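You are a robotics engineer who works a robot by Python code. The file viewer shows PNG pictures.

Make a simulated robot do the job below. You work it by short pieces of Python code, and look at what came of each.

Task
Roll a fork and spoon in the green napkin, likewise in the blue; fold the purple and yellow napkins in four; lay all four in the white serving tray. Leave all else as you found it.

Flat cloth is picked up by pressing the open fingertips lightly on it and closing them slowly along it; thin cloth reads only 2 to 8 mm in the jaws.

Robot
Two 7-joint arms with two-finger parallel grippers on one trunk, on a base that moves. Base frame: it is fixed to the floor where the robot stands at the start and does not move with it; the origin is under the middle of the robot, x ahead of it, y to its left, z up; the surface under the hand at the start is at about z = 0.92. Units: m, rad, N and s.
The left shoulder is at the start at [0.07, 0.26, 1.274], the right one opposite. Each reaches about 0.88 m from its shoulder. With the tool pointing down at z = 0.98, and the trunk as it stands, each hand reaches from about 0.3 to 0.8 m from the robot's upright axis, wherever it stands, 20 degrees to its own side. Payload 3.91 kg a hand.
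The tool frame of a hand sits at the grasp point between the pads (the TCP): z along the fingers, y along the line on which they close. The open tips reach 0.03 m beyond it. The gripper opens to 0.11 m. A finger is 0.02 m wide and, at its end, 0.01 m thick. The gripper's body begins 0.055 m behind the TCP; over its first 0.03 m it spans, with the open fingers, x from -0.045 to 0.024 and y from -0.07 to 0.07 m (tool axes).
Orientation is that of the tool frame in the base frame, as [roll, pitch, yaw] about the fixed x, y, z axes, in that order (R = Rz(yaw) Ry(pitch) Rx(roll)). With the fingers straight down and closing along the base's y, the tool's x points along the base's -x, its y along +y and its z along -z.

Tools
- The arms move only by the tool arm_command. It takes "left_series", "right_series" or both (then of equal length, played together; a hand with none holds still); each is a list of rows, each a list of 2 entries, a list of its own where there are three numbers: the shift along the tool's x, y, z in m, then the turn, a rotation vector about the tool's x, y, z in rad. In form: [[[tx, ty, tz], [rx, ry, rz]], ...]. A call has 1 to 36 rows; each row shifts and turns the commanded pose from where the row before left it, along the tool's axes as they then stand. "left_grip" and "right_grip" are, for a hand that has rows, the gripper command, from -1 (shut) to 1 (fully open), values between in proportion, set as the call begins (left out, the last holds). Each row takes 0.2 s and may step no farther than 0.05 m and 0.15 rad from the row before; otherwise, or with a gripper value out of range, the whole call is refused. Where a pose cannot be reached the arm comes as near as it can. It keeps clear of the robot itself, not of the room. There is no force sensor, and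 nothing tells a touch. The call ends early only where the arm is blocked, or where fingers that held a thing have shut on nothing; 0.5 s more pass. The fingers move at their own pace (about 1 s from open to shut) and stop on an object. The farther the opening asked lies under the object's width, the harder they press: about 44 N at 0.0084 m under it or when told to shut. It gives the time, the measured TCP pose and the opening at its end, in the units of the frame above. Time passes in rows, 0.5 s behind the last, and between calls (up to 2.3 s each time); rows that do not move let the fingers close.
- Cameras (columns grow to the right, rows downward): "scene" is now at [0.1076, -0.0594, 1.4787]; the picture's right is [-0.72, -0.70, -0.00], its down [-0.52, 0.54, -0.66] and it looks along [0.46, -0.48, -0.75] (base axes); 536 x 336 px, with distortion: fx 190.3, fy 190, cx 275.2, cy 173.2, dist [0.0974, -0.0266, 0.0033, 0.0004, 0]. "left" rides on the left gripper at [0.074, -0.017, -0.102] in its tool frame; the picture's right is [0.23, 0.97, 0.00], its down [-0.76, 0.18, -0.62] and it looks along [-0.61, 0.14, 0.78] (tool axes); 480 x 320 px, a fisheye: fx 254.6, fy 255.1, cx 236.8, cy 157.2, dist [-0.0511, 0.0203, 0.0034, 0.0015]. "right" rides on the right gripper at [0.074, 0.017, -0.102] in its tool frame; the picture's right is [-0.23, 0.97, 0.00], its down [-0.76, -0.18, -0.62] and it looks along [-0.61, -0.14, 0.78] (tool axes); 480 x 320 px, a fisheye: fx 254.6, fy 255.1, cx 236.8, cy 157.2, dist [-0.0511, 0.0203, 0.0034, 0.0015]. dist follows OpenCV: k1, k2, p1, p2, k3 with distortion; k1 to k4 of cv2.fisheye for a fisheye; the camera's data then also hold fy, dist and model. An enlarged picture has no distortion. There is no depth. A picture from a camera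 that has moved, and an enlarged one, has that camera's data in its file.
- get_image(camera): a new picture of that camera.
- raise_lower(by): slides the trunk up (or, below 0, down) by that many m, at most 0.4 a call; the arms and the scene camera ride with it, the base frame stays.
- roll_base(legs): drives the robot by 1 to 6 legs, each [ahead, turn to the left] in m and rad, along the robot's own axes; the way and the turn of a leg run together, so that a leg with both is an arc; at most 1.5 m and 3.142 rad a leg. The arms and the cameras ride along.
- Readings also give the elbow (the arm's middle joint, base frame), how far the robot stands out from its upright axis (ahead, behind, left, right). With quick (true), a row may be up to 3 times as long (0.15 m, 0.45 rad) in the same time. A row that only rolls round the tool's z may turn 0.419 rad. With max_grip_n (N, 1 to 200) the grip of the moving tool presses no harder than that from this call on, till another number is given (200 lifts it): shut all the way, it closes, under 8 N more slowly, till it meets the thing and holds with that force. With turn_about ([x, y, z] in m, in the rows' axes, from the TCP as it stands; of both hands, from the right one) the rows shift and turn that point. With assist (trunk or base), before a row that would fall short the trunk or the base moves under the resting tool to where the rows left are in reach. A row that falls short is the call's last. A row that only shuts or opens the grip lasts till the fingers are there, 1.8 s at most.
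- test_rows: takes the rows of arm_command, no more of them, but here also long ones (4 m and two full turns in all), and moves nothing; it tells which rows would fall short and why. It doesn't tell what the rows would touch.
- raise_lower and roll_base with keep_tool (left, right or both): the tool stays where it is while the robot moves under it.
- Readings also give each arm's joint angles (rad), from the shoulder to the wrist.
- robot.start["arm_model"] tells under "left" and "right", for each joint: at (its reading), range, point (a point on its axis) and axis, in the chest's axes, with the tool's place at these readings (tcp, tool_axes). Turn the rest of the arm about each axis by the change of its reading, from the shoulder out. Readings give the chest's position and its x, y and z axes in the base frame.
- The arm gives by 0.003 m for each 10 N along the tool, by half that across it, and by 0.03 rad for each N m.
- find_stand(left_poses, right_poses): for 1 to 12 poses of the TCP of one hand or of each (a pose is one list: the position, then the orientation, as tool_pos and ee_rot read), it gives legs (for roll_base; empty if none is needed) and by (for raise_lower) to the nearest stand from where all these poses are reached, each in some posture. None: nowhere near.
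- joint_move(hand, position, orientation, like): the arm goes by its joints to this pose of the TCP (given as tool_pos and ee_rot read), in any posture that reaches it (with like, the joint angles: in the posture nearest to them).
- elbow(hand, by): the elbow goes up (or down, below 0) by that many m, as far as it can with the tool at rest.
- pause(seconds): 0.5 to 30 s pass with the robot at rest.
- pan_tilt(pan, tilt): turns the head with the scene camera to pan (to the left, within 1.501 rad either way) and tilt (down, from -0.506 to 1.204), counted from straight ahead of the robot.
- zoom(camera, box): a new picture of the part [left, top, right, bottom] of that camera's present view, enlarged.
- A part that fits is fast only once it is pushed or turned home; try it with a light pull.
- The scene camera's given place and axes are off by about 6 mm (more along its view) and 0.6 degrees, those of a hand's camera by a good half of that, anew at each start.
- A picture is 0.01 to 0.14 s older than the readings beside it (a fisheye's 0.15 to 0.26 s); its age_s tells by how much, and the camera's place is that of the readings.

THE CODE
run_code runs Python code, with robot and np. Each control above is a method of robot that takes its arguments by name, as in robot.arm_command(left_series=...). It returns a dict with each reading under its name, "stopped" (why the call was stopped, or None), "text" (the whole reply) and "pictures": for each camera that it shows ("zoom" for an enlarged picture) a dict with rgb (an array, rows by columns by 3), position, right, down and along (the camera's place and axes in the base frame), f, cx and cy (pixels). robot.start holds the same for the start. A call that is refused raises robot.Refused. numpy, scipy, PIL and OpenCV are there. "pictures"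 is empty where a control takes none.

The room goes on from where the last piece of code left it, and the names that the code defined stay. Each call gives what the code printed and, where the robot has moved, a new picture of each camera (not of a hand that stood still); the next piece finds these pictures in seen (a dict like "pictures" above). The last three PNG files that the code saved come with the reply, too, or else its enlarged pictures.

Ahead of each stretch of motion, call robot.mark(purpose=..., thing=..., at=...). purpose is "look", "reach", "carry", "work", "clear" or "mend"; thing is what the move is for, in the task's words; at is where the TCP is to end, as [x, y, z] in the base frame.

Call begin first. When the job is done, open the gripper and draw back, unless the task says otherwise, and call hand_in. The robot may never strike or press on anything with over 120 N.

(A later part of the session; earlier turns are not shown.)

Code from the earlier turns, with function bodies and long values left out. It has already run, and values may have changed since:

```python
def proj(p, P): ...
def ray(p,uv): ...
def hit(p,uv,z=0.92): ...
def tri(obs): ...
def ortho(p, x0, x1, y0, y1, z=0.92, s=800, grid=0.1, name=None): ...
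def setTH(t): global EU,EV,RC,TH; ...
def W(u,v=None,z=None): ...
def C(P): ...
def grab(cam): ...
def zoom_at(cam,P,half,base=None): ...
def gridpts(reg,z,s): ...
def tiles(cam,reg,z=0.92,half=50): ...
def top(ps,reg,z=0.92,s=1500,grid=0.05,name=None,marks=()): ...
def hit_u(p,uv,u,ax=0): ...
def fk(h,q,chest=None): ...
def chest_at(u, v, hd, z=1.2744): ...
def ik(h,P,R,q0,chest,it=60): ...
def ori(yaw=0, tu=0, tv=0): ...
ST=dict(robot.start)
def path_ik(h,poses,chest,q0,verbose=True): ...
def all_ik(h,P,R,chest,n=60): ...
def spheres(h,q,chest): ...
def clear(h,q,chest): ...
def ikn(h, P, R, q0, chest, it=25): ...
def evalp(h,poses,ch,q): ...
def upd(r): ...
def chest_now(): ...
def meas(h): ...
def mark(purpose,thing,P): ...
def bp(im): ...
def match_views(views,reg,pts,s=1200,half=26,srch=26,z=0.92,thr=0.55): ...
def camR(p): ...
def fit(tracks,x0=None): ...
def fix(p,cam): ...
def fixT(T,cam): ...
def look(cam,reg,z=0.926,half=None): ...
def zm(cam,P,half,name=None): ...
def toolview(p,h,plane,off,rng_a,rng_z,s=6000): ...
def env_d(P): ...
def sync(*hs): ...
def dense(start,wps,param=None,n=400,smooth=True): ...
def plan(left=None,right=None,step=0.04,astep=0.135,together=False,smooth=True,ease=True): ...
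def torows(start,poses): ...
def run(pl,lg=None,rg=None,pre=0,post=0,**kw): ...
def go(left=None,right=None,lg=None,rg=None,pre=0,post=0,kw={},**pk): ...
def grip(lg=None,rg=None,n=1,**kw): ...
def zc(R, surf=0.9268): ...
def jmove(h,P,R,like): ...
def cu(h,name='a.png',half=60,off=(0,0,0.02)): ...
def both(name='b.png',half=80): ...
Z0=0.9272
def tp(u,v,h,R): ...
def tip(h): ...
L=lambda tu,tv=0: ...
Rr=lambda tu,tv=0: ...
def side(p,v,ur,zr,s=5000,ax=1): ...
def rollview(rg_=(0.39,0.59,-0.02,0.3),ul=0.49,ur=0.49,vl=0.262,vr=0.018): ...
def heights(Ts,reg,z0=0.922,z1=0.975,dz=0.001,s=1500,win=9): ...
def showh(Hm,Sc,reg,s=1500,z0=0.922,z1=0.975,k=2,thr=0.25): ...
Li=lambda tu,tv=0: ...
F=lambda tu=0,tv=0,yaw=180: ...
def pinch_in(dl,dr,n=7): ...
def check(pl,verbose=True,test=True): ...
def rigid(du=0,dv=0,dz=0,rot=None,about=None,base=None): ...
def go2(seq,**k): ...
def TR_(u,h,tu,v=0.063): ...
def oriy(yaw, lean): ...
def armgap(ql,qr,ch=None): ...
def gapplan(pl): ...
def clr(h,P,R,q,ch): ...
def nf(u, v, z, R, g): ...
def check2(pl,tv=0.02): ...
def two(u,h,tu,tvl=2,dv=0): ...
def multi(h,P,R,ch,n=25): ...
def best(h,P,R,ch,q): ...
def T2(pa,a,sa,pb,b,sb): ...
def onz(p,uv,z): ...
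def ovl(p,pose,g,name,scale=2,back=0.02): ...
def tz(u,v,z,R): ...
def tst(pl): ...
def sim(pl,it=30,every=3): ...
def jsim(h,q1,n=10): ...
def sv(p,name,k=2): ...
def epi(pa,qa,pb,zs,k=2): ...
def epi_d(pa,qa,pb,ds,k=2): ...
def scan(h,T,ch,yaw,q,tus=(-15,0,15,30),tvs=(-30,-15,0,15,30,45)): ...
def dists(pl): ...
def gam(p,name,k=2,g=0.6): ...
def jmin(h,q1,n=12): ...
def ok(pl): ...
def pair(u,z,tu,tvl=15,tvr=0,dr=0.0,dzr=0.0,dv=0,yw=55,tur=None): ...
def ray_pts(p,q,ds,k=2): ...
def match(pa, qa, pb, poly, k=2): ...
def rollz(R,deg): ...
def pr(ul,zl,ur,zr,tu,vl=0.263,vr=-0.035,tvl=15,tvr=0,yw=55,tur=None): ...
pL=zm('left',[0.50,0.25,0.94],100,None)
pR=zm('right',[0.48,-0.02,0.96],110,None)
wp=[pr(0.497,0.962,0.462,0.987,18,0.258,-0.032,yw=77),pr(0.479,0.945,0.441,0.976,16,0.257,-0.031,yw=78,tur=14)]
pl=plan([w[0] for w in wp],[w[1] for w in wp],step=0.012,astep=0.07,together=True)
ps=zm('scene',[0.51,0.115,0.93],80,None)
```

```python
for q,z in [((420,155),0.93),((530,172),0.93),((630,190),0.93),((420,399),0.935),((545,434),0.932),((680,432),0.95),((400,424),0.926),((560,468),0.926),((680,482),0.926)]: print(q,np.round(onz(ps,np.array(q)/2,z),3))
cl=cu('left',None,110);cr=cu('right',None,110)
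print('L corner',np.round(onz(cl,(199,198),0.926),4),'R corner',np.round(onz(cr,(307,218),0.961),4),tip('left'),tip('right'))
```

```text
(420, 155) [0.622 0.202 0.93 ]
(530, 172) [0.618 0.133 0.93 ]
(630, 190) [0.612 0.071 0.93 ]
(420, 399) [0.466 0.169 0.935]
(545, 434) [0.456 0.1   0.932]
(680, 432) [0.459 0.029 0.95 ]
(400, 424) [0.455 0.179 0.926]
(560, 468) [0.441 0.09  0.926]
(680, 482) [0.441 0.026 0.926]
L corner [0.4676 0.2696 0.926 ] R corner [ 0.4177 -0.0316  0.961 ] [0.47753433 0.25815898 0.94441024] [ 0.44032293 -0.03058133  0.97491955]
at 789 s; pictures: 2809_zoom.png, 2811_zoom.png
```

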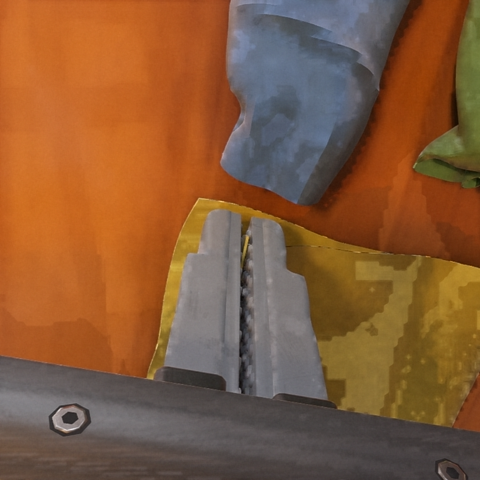

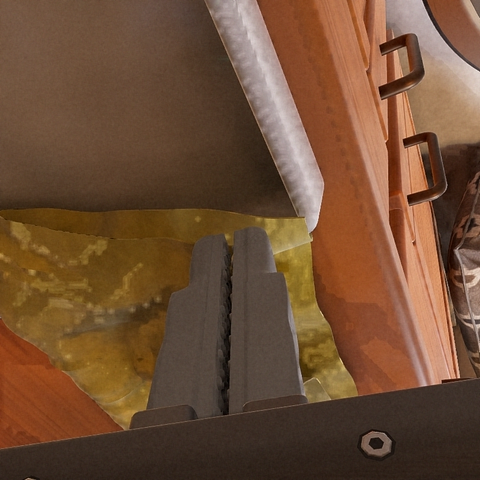

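```python
w=pr(0.472,0.943,0.433,0.975,16,0.2575,-0.031,yw=78,tur=13)
pl=plan([w[0]],[w[1]],step=0.01,together=True);print(ok(pl))
run(pl)
mark('clear','yellow napkin',w[0][0]+np.array([0,0,0.1]))
grip(lg=0.026,rg=0.026,n=1)
wl=[tz(0.468,0.257,0.99,L(14,16)),tz(0.455,0.30,1.07,L(6,23)),tz(0.445,0.39,1.12,L(0,31))]
wr=[tz(0.432,-0.031,1.02,ori(80,11,0)),tz(0.45,-0.02,1.06,ori(110,5,3)),tz(0.48,0.0,1.07,ori(150,2,4))]
pl=plan(wl,wr,step=0.025,astep=0.11);check2(pl);gapplan(pl)
run(pl)
ps=zm('scene',[0.52,0.115,0.93],70,None);sv(ps,'z1.png',2)
```

```text
(True, 'every row is in reach')
left t789.8 at [0.4653 0.2519 0.965 ] dev mm [-0.1  0.5 -0.3] rot [-0.003  0.001 -0.   ] w 0.0018 elb [0.47 0.36 1.35] cl [0.115 0.992 0.127]
right t789.8 at [ 0.4271 -0.0302  0.9973] dev mm [-0.5  0.8 -1.1] rot [ 0.002 -0.002 -0.001] w 0.0016 elb [ 0.55 -0.13  1.37] cl [0.5   0.624 0.049]
left t790.6 at [0.4656 0.2518 0.9648] dev mm [ 0.1  0.4 -0.5] rot [-0.003  0.001 -0.   ] w 0.0259 elb [0.47 0.36 1.35] cl [0.115 0.992 0.127]
right t790.6 at [ 0.4263 -0.0304  0.9971] dev mm [-1.3  0.6 -1.3] rot [ 0.002 -0.002 -0.001] w 0.0257 elb [ 0.55 -0.13  1.37] cl [0.5   0.624 0.049]
left 14 rows; err 0.000 margin 0.16 clear L/R/TV/back [0.079 0.98  0.118 0.36 ] [13  3  3  3] q [ 1.97  0.2  -2.4   2.24 -1.29 -0.02  1.71] elb [0.45 0.4  1.54]
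right 14 rows; err 0.000 margin 0.17 clear L/R/TV/back [0.488 0.588 0.04  0.282] [13 13 13 13] q [ 1.77  0.17 -2.09  2.16 -1.01 -0.15  1.02] elb [ 0.56 -0.2   1.48]
arm gap min 0.072 at row 0, end 0.147
left t793.9 at [0.4444 0.3795 1.1401] dev mm [-0.6  1.9 -0.5] rot [-0.007 -0.003 -0.004] w 0.0259 elb [0.45 0.41 1.53] cl [0.066 1.058 0.154]
right t793.9 at [ 4.780e-01 -1.000e-03  1.093e+00] dev mm [-1.2  0.7 -0.9] rot [0.007 0.001 0.   ] w 0.0257 elb [ 0.56 -0.21  1.46] cl [0.488 0.579 0.037]
at 794 s; pictures: scene, right, left, z1.png
```

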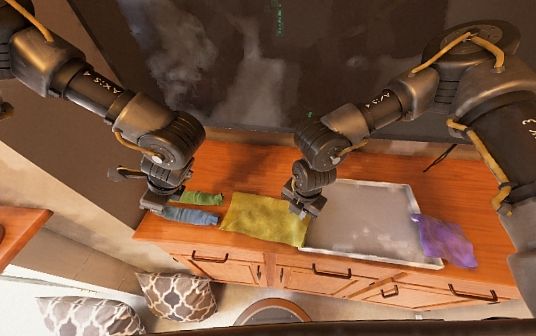

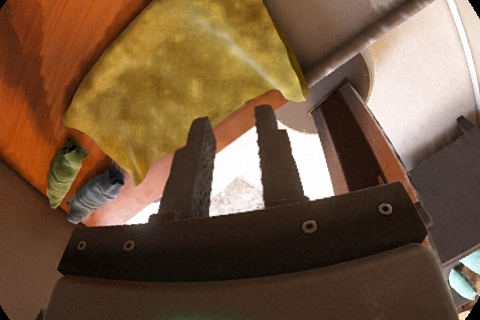

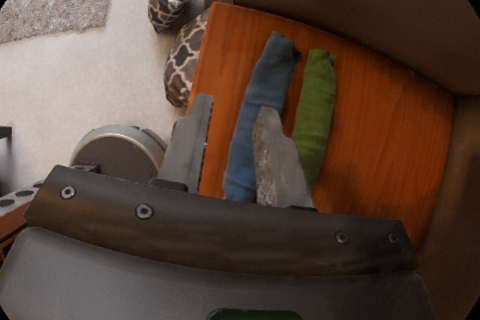

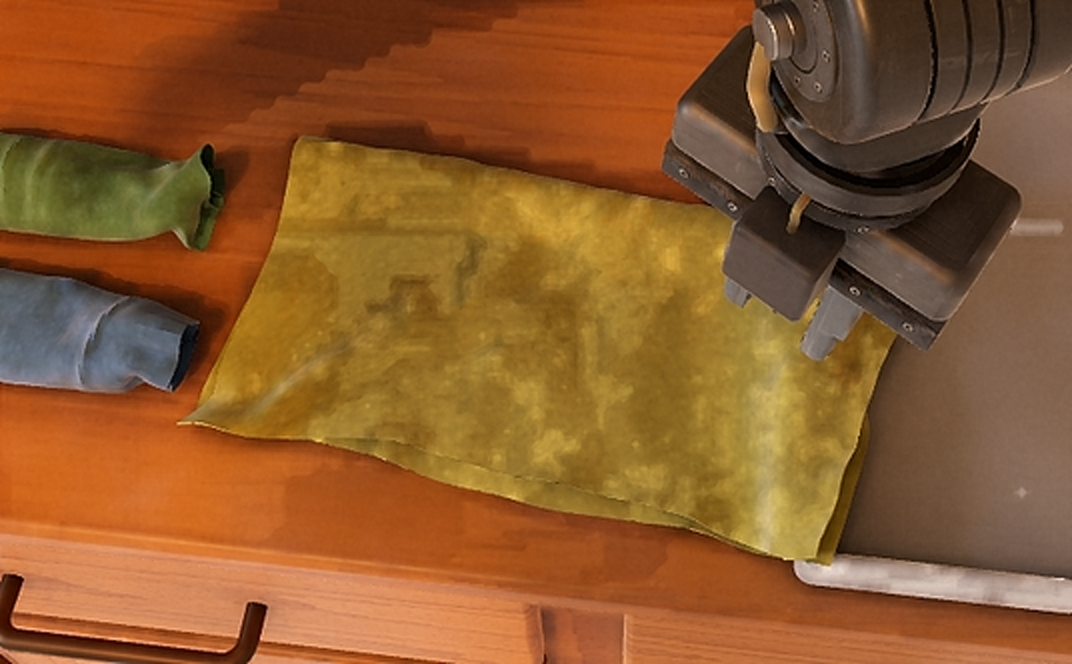

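```python
for q,z in [((300,137),0.93),((500,168),0.93),((700,203),0.93),((178,423),0.935),((245,305),0.927),((275,235),0.927),((540,512),0.926),((545,485),0.93),((818,560),0.962),((833,565),0.96),((870,425),0.96),((895,340),0.96),((770,450),0.955)]: print(q,np.round(onz(ps,np.array(q)/2,z),3))
pr_=robot.get_image(camera='right')['pictures']['right'];gam(pr_,'r.png',2,0.7)
```

```text
(300, 137) [0.622 0.256 0.93 ]
(500, 168) [0.615 0.145 0.93 ]
(700, 203) [0.606 0.037 0.93 ]
(178, 423) [0.455 0.273 0.935]
(245, 305) [0.522 0.26  0.927]
(275, 235) [0.563 0.255 0.927]
(540, 512) [0.436 0.097 0.926]
(545, 485) [0.448 0.097 0.93 ]
(818, 560) [ 0.418 -0.027  0.962]
(833, 565) [ 0.417 -0.034  0.96 ]
(870, 425) [ 0.481 -0.049  0.96 ]
(895, 340) [ 0.525 -0.061  0.96 ]
(770, 450) [ 0.466 -0.005  0.955]
at 794 s; pictures: r.png
```

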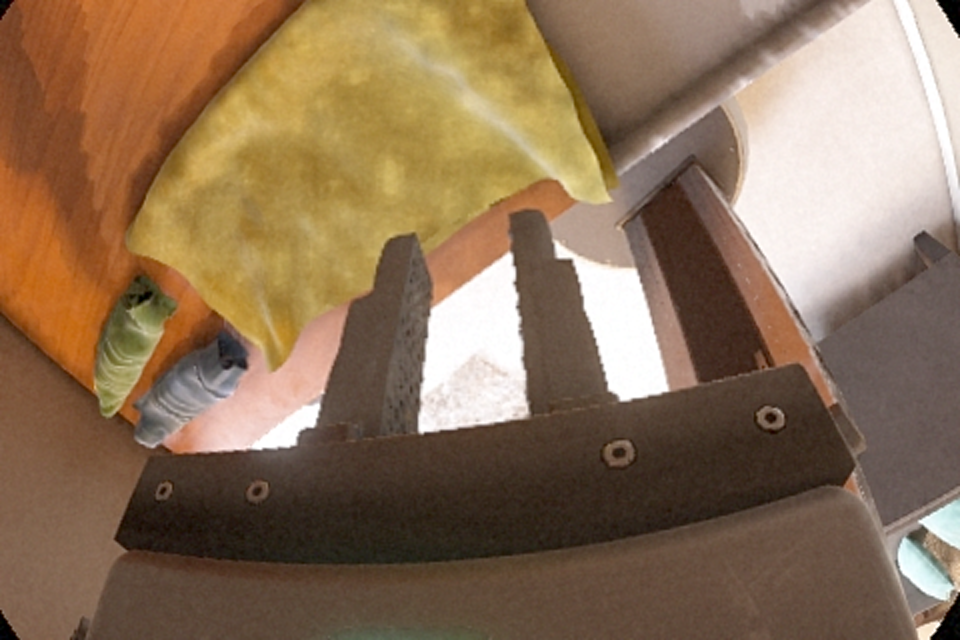

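```python
sync('right')
Rp=F(1,0,174.5)
pl=plan(None,[tp(0.515,0.075,0.075,F(2,0,170)),tp(0.5255,0.094,0.02,Rp),tp(0.5255,0.094,0.004,Rp)],step=0.02,astep=0.1)
check2(pl);sim(pl,every=3)
```

```text
right 11 rows; err 0.000 margin 0.31 clear L/R/TV/back [0.386 0.589 0.038 0.28 ] [9 0 0 0] q [ 1.42 -0.09 -2.11  1.46 -1.04 -0.11  0.25] elb [ 0.54 -0.1   1.34]
r 0 0.000 0.38 [ 1.75  0.16 -2.07  2.13 -1.03 -0.15  0.98] elb [ 0.56 -0.2   1.47] wr [ 0.48 -0.01  1.28] [0.48 0.59 0.04]
r 3 0.000 0.42 [ 1.68  0.04 -2.07  1.91 -1.05 -0.1   0.73] elb [ 0.56 -0.15  1.44] wr [0.5  0.04 1.25] [0.43 0.62 0.04]
r 6 0.000 0.35 [ 1.56 -0.05 -2.07  1.68 -1.08 -0.09  0.45] elb [ 0.55 -0.12  1.4 ] wr [0.51 0.08 1.21] [0.4  0.63 0.05]
r 9 0.000 0.33 [ 1.41 -0.07 -2.05  1.47 -1.09 -0.13  0.24] elb [ 0.54 -0.11  1.34] wr [0.52 0.09 1.15] [0.39 0.63 0.06]
r 10 0.000 0.33 [ 1.39 -0.07 -2.04  1.45 -1.1  -0.15  0.21] elb [ 0.54 -0.11  1.33] wr [0.52 0.09 1.15] [0.39 0.63 0.06]
at 794 s; pictures: scene
```

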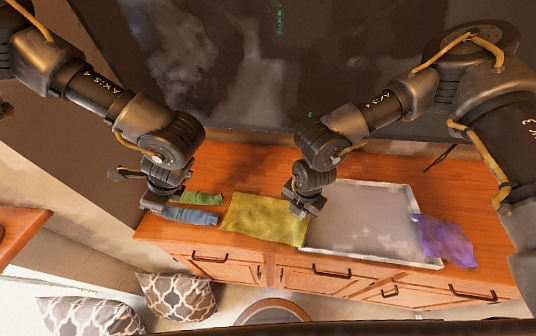

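```python
mark('reach','yellow napkin',tp(0.5255,0.094,-0.0028,Rp)[0])
run(pl,rg=0.085)
print(tip('right'))
go(None,[tp(0.5255,0.094,-0.0028,Rp)],step=0.004)
print(tip('right')-[0,0,Z0])
ps=zm('scene',[0.50,0.10,0.93],62,None);sv(ps,'z1.png',2)
pr_=robot.get_image(camera='right')['pictures']['right'];gam(pr_,'r.png',2,0.6)
```

```text
right t796.7 at [0.5258 0.0925 0.955 ] dev mm [ 0.7 -1.5 -0.2] rot [-0.007  0.002 -0.003] w 0.0848 elb [ 0.54 -0.1   1.35] cl [0.387 0.628 0.061]
[0.52614848 0.09227873 0.93100345]
right t797.5 at [0.5256 0.0927 0.9512] dev mm [ 0.5 -1.3  2.8] rot [-0.001 -0.001 -0.003] w 0.0847 elb [ 0.54 -0.1   1.35] cl [0.387 0.628 0.063]
[5.26020623e-01 9.26478933e-02 4.33386049e-06]
at 798 s; pictures: scene, right, z1.png, r.png
```

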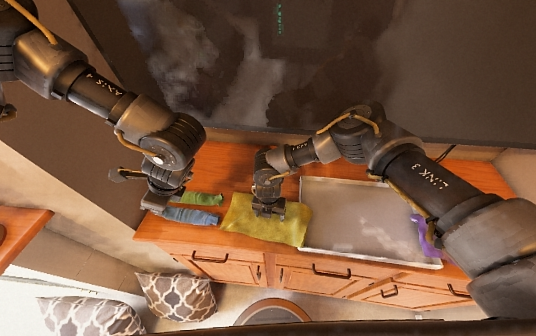

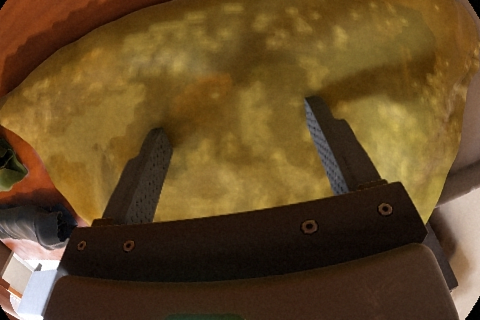

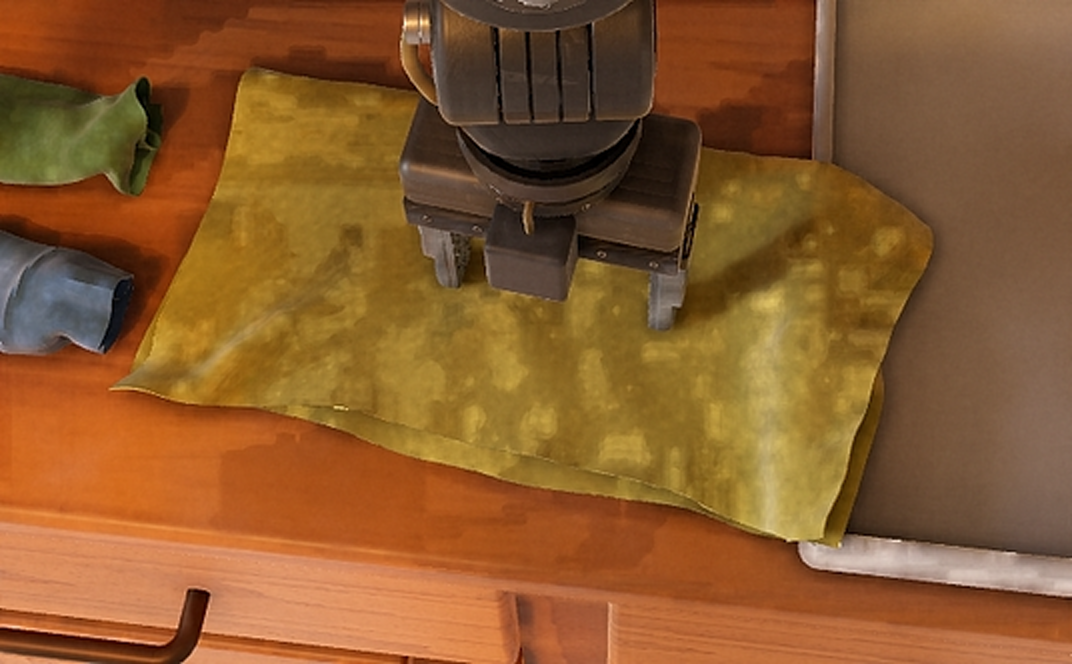

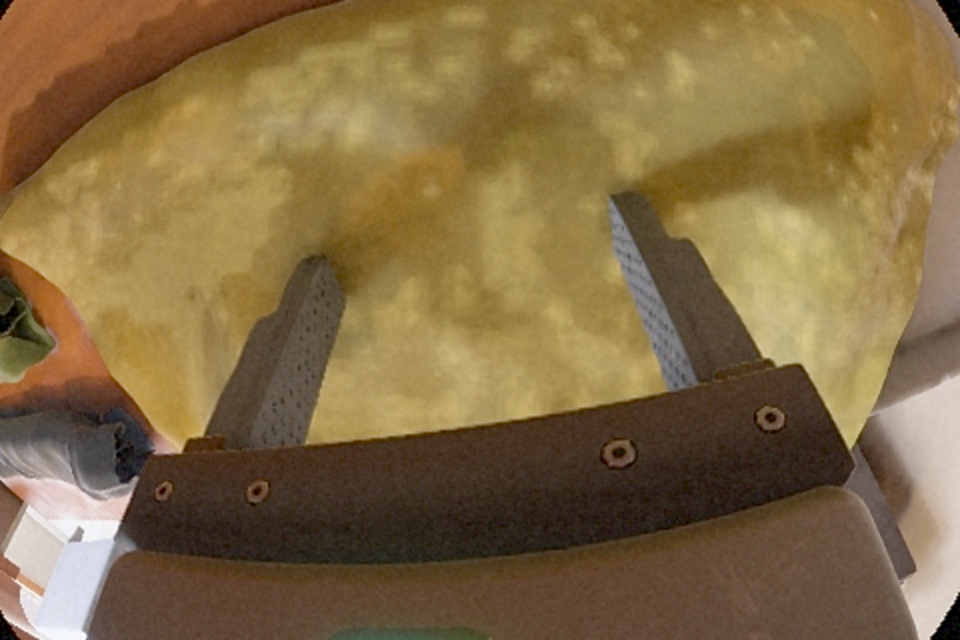

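```python
mark('work','yellow napkin',meas('right')[0])
grip(rg=0.0,n=1,max_grip_n=7)
print(tip('right')-[0,0,Z0])
ps=zm('scene',[0.50,0.10,0.93],62,None);sv(ps,'z1.png',2)
pr_=robot.get_image(camera='right')['pictures']['right'];gam(pr_,'r.png',2,0.6)
```

```text
right t803.1 at [0.5257 0.0929 0.9512] dev mm [ 0.6 -1.1  2.8] rot [ 0.002 -0.004 -0.001] w 0.0123 elb [ 0.54 -0.1   1.34] cl [0.387 0.629 0.062]
[5.26176786e-01 9.29844553e-02 5.44665712e-06]
at 803 s; pictures: scene, right, z1.png, r.png
```

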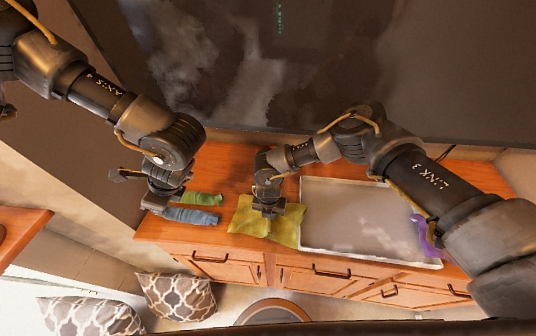

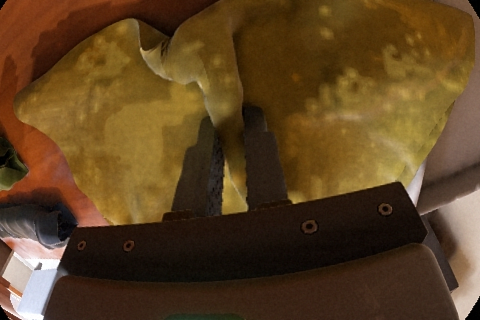

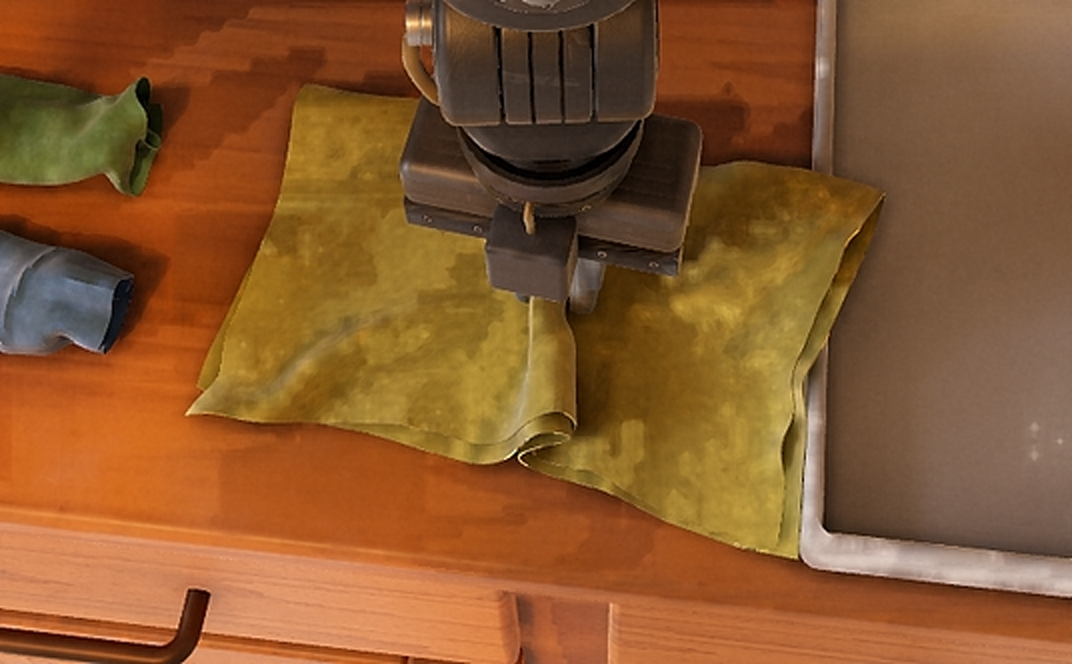

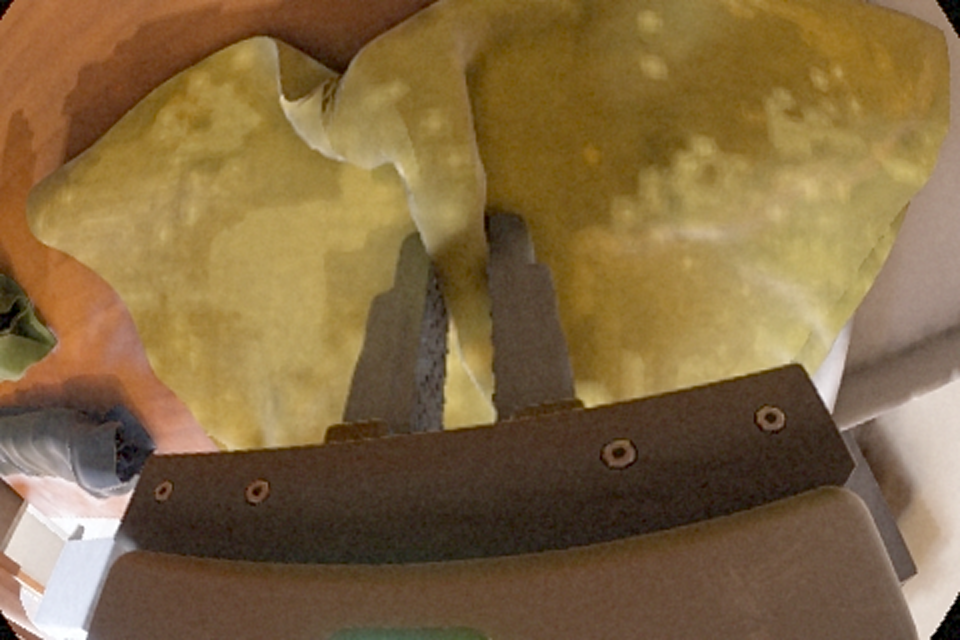

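```python
grip(rg=0.0,n=1,max_grip_n=25)
w1=ST['right_width']
go(None,[tp(0.5255,0.094,0.04,Rp)],step=0.012)
ps=zm('scene',[0.50,0.10,0.93],62,None);sv(ps,'z1.png',2)
pr_=robot.get_image(camera='right')['pictures']['right'];gam(pr_,'r.png',2,0.6)
```

```text
right t803.4 at [0.5258 0.0927 0.9512] dev mm [ 0.7 -1.3  2.8] rot [-0.    -0.004 -0.001] w 0.0104 elb [ 0.54 -0.1   1.34] cl [0.387 0.628 0.062]
right t804.8 at [0.5257 0.0932 0.9914] dev mm [ 0.6 -0.8  0.2] rot [-0.    -0.004 -0.001] w 0.0091 elb [ 0.55 -0.11  1.38] cl [0.387 0.628 0.055]
at 805 s; pictures: scene, right, z1.png, r.png
```

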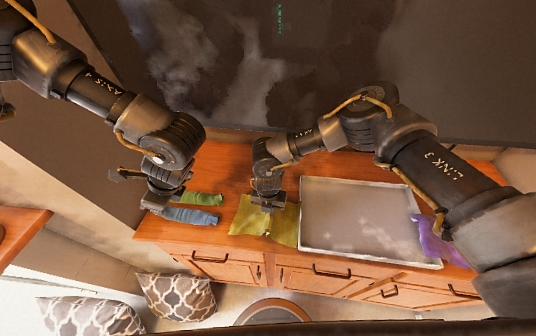

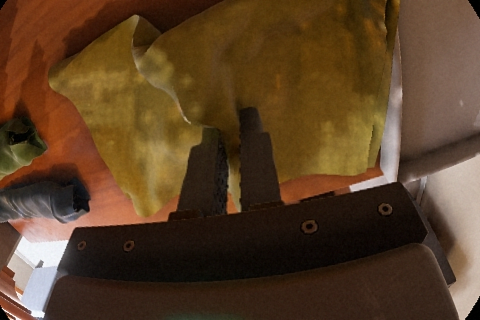

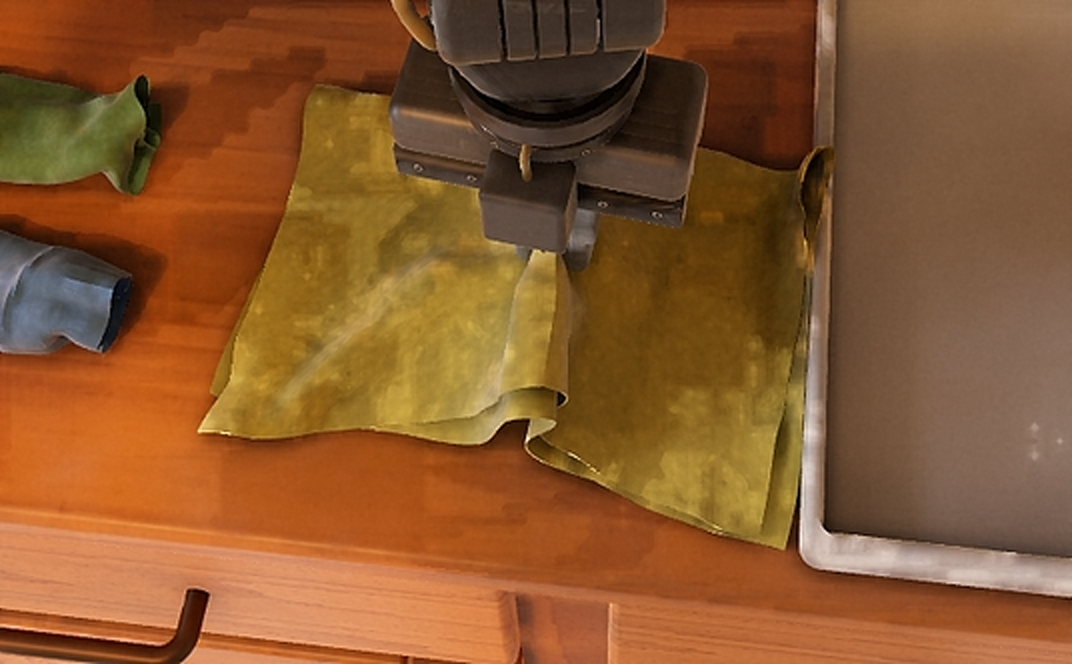

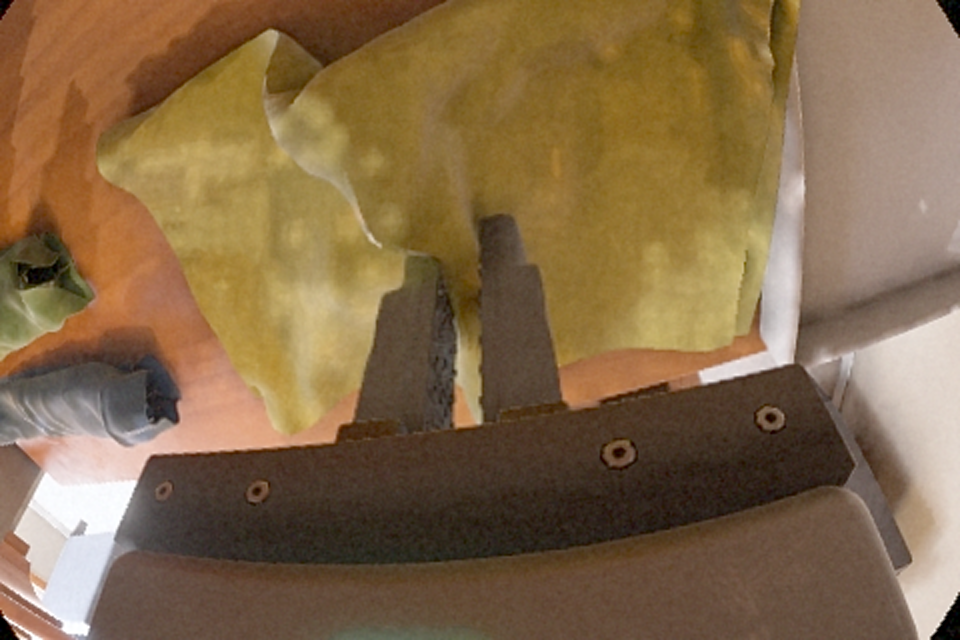

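```python
go(None,[tp(0.5255,0.094,0.085,Rp)],step=0.012)
ps=zm('scene',[0.50,0.10,0.95],55,None);sv(ps,'z1.png',2)
pr_=robot.get_image(camera='right')['pictures']['right'];gam(pr_,'r.png',2,0.6)
```

```text
right t806.2 at [0.5257 0.0929 1.0356] dev mm [ 0.6 -1.1 -0.6] rot [-0.    -0.002 -0.001] w 0.009 elb [ 0.55 -0.11  1.41] cl [0.387 0.628 0.051]
at 806 s; pictures: scene, right, z1.png, r.png
```

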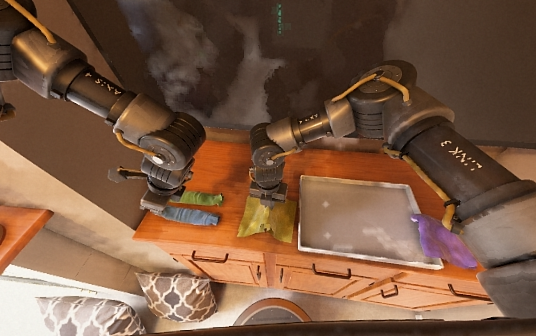

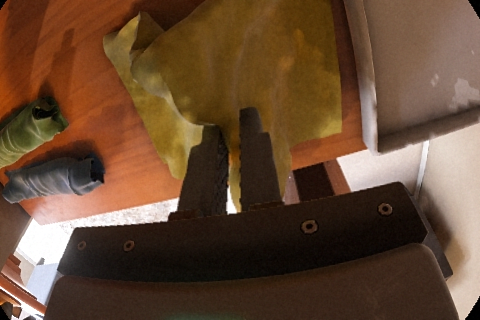

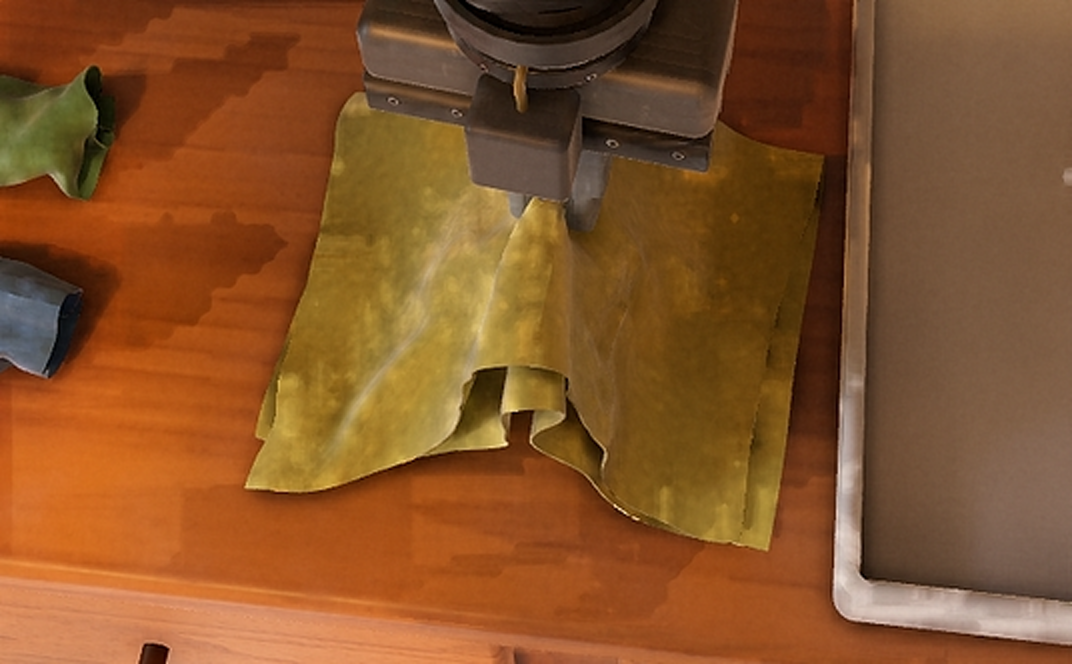

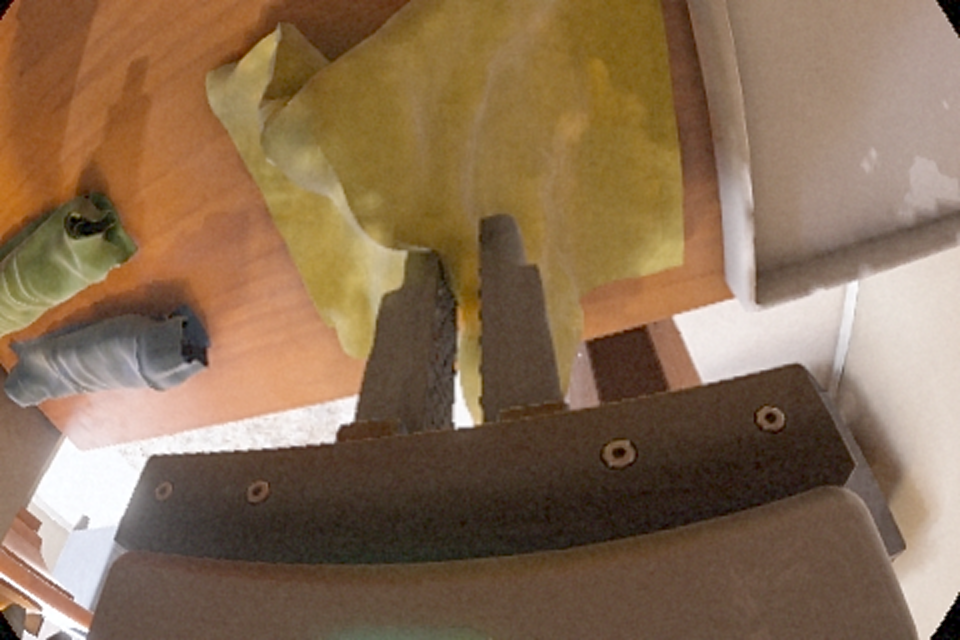

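```python
c=cu('right',None,45,off=(0,0,0.012));gam(c,'r.png',2,0.5)
ps=zm('scene',[0.46,0.095,0.97],24,None);gam(ps,'z1.png',2,0.8)
```

```text
at 806 s; pictures: r.png, z1.png
```

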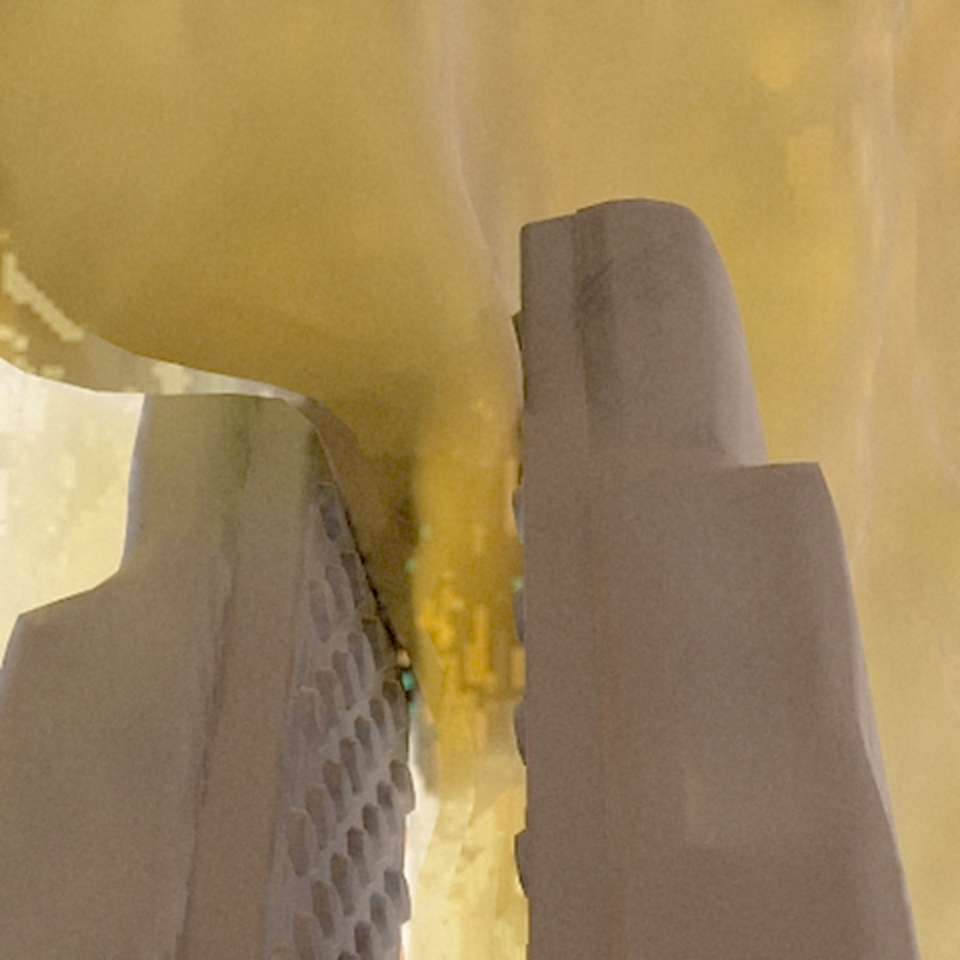

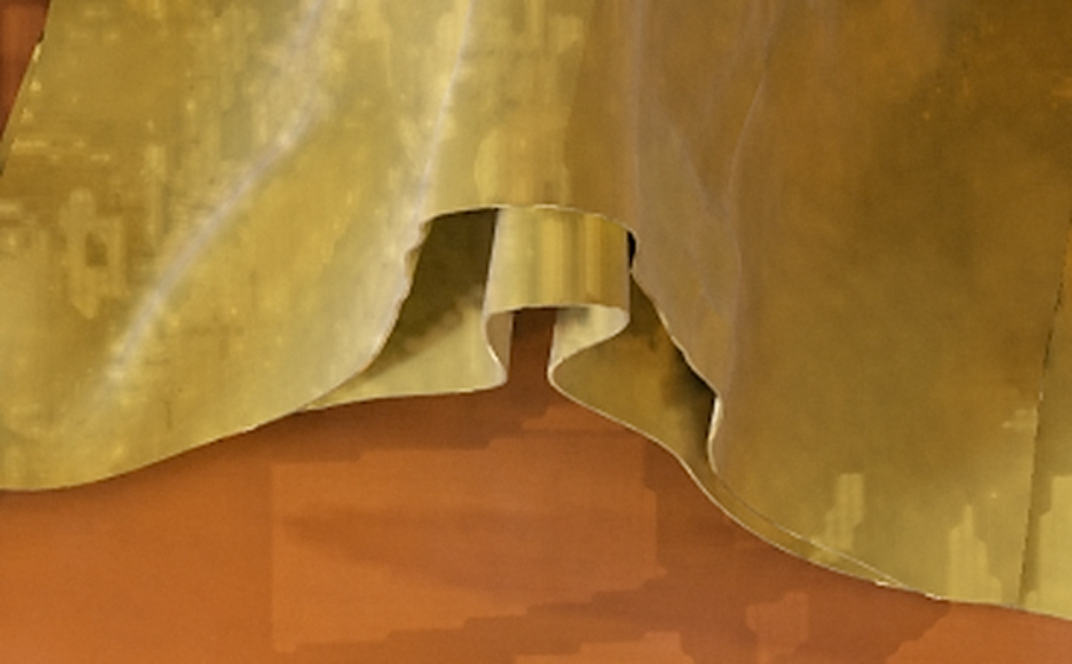

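```python
mark('mend','yellow napkin',tp(0.5255,0.094,0.002,Rp)[0])
go(None,[tp(0.5255,0.094,0.045,Rp)],step=0.012)
ps0=zm('scene',[0.50,0.10,0.95],55,None);sv(ps0,'z0.png',2)
pr0=robot.get_image(camera='right')['pictures']['right'];gam(pr0,'r0.png',2,0.6)
```

```text
right t807.8 at [0.5257 0.0929 0.9959] dev mm [ 0.6 -1.1 -0.3] rot [-0.    -0.002 -0.001] w 0.009 elb [ 0.55 -0.11  1.38] cl [0.387 0.628 0.054]
at 808 s; pictures: scene, right, z0.png, r0.png
```

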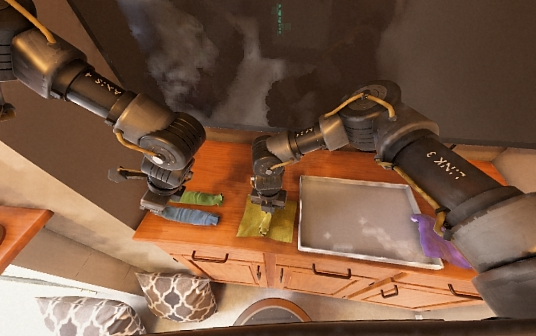

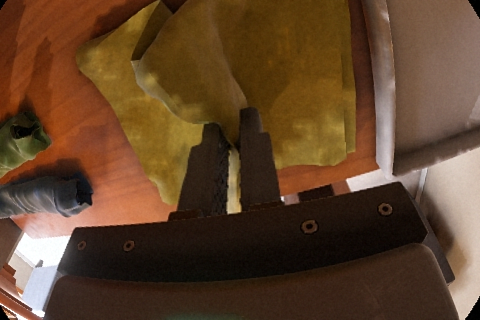

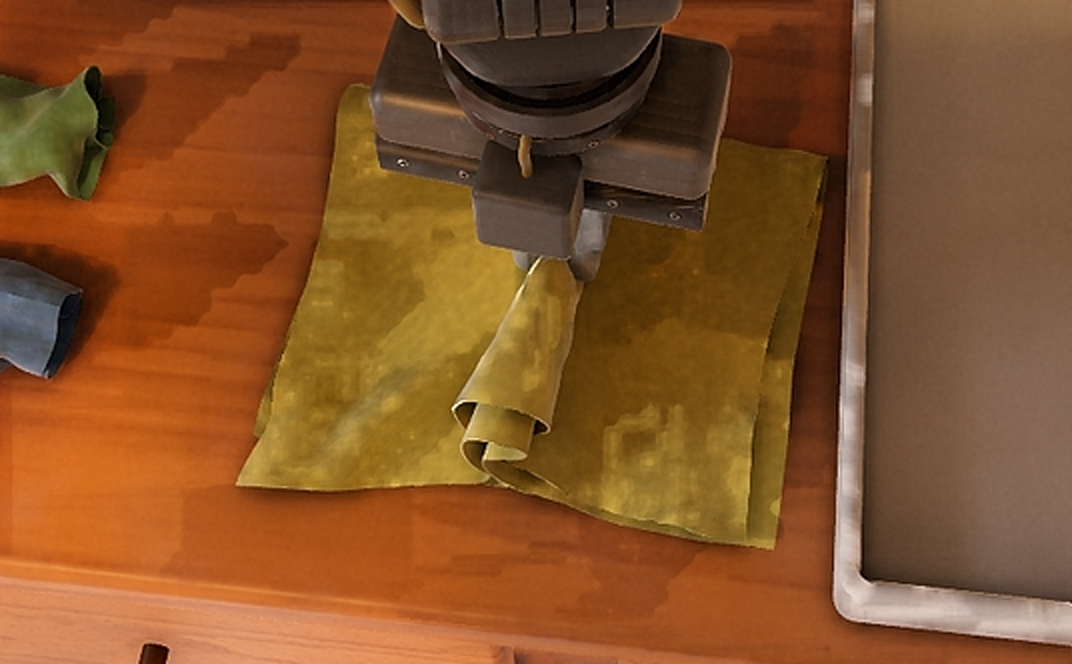

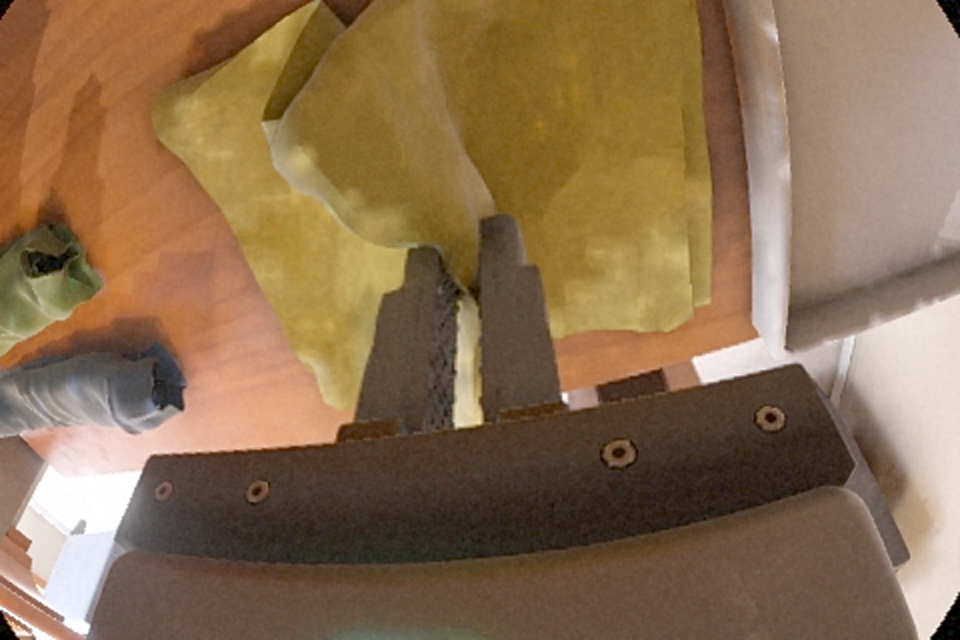

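```python
grip(rg=0.045,n=1)
ps0=zm('scene',[0.50,0.10,0.95],45,None);sv(ps0,'z0.png',2)
pr0=robot.get_image(camera='right')['pictures']['right'];gam(pr0,'r0.png',2,0.6)
```

```text
right t808.5 at [0.5255 0.093  0.9959] dev mm [ 0.5 -1.  -0.3] rot [-0.    -0.002 -0.001] w 0.045 elb [ 0.55 -0.11  1.38] cl [0.387 0.628 0.054]
at 809 s; pictures: scene, right, z0.png, r0.png
```

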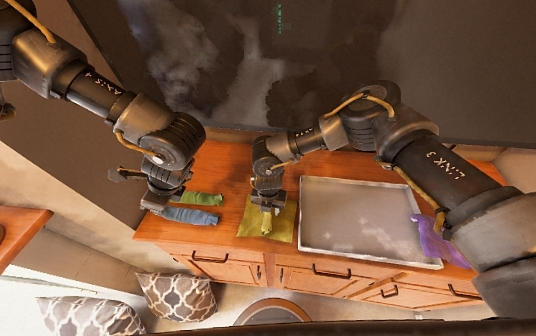

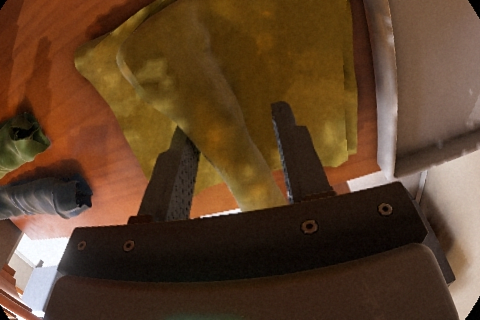

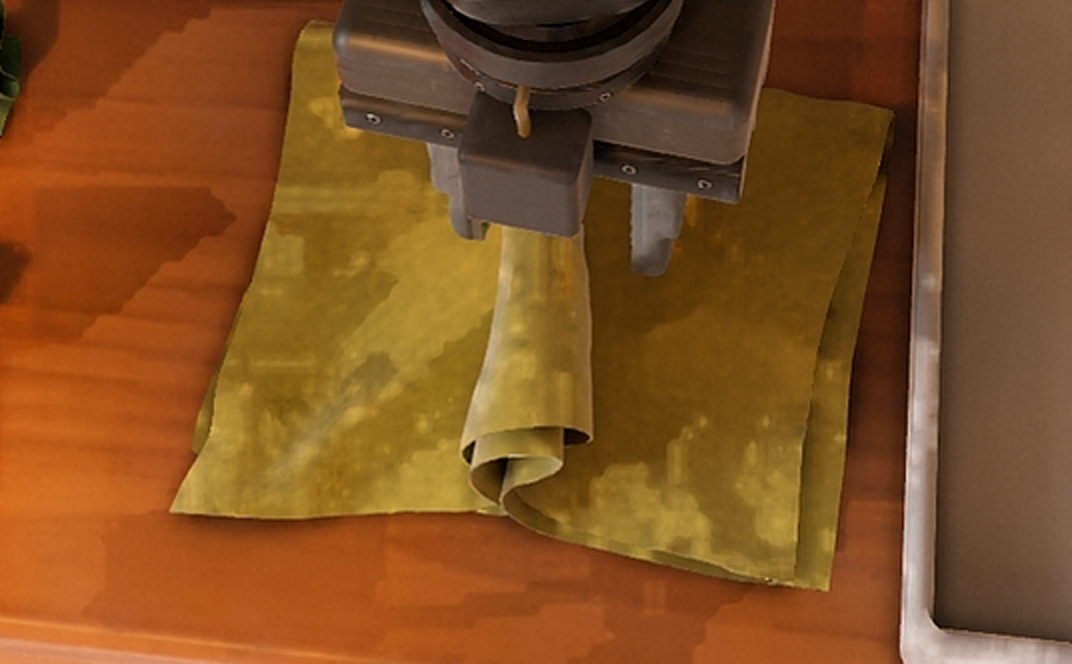

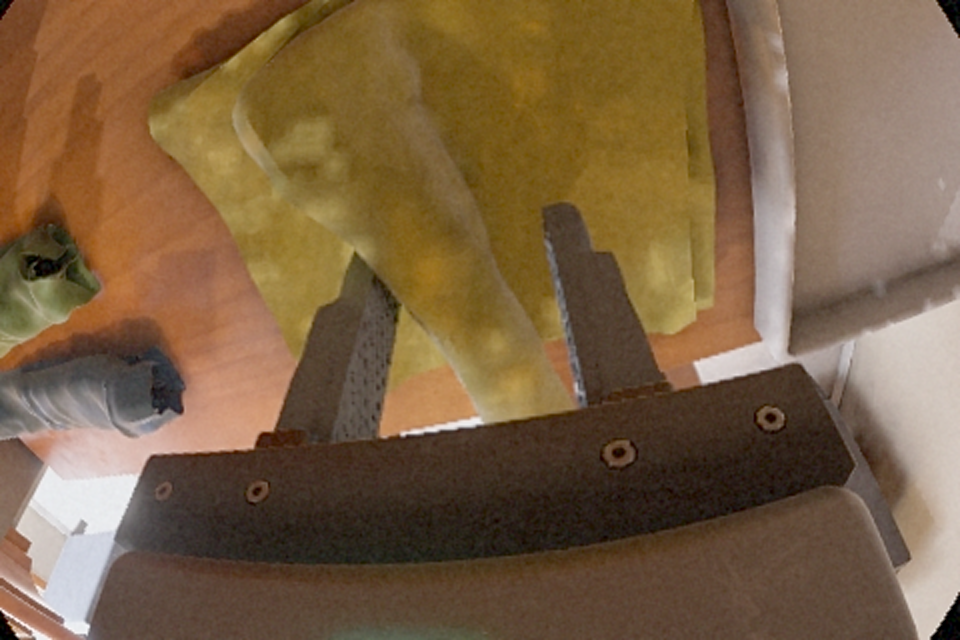

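```python
go(None,[tp(0.5235,0.096,0.012,Rp)],step=0.011)
pr0=robot.get_image(camera='right')['pictures']['right'];gam(pr0,'r0.png',1,0.6)
grip(rg=0.0,n=1,max_grip_n=7)
grip(rg=0.0,n=2,max_grip_n=30)
ps0=zm('scene',[0.50,0.10,0.95],45,None);sv(ps0,'z0.png',2)
pr0=robot.get_image(camera='right')['pictures']['right'];gam(pr0,'r.png',2,0.6)
```

```text
right t810.0 at [0.5238 0.0943 0.9627] dev mm [ 0.7 -1.7 -0.5] rot [-0.    -0.002 -0.001] w 0.045 elb [ 0.54 -0.1   1.35] cl [0.385 0.628 0.059]
right t813.3 at [0.5233 0.095  0.9626] dev mm [ 0.3 -1.  -0.6] rot [-0.002 -0.001 -0.001] w 0.0027 elb [ 0.54 -0.1   1.35] cl [0.385 0.628 0.06 ]
right t814.2 at [0.5237 0.0951 0.9633] dev mm [ 0.6 -0.9  0.1] rot [-0.002 -0.001 -0.001] w 0.0027 elb [ 0.54 -0.1   1.35] cl [0.385 0.628 0.06 ]
at 814 s; pictures: scene, right, r0.png, z0.png, r.png
```

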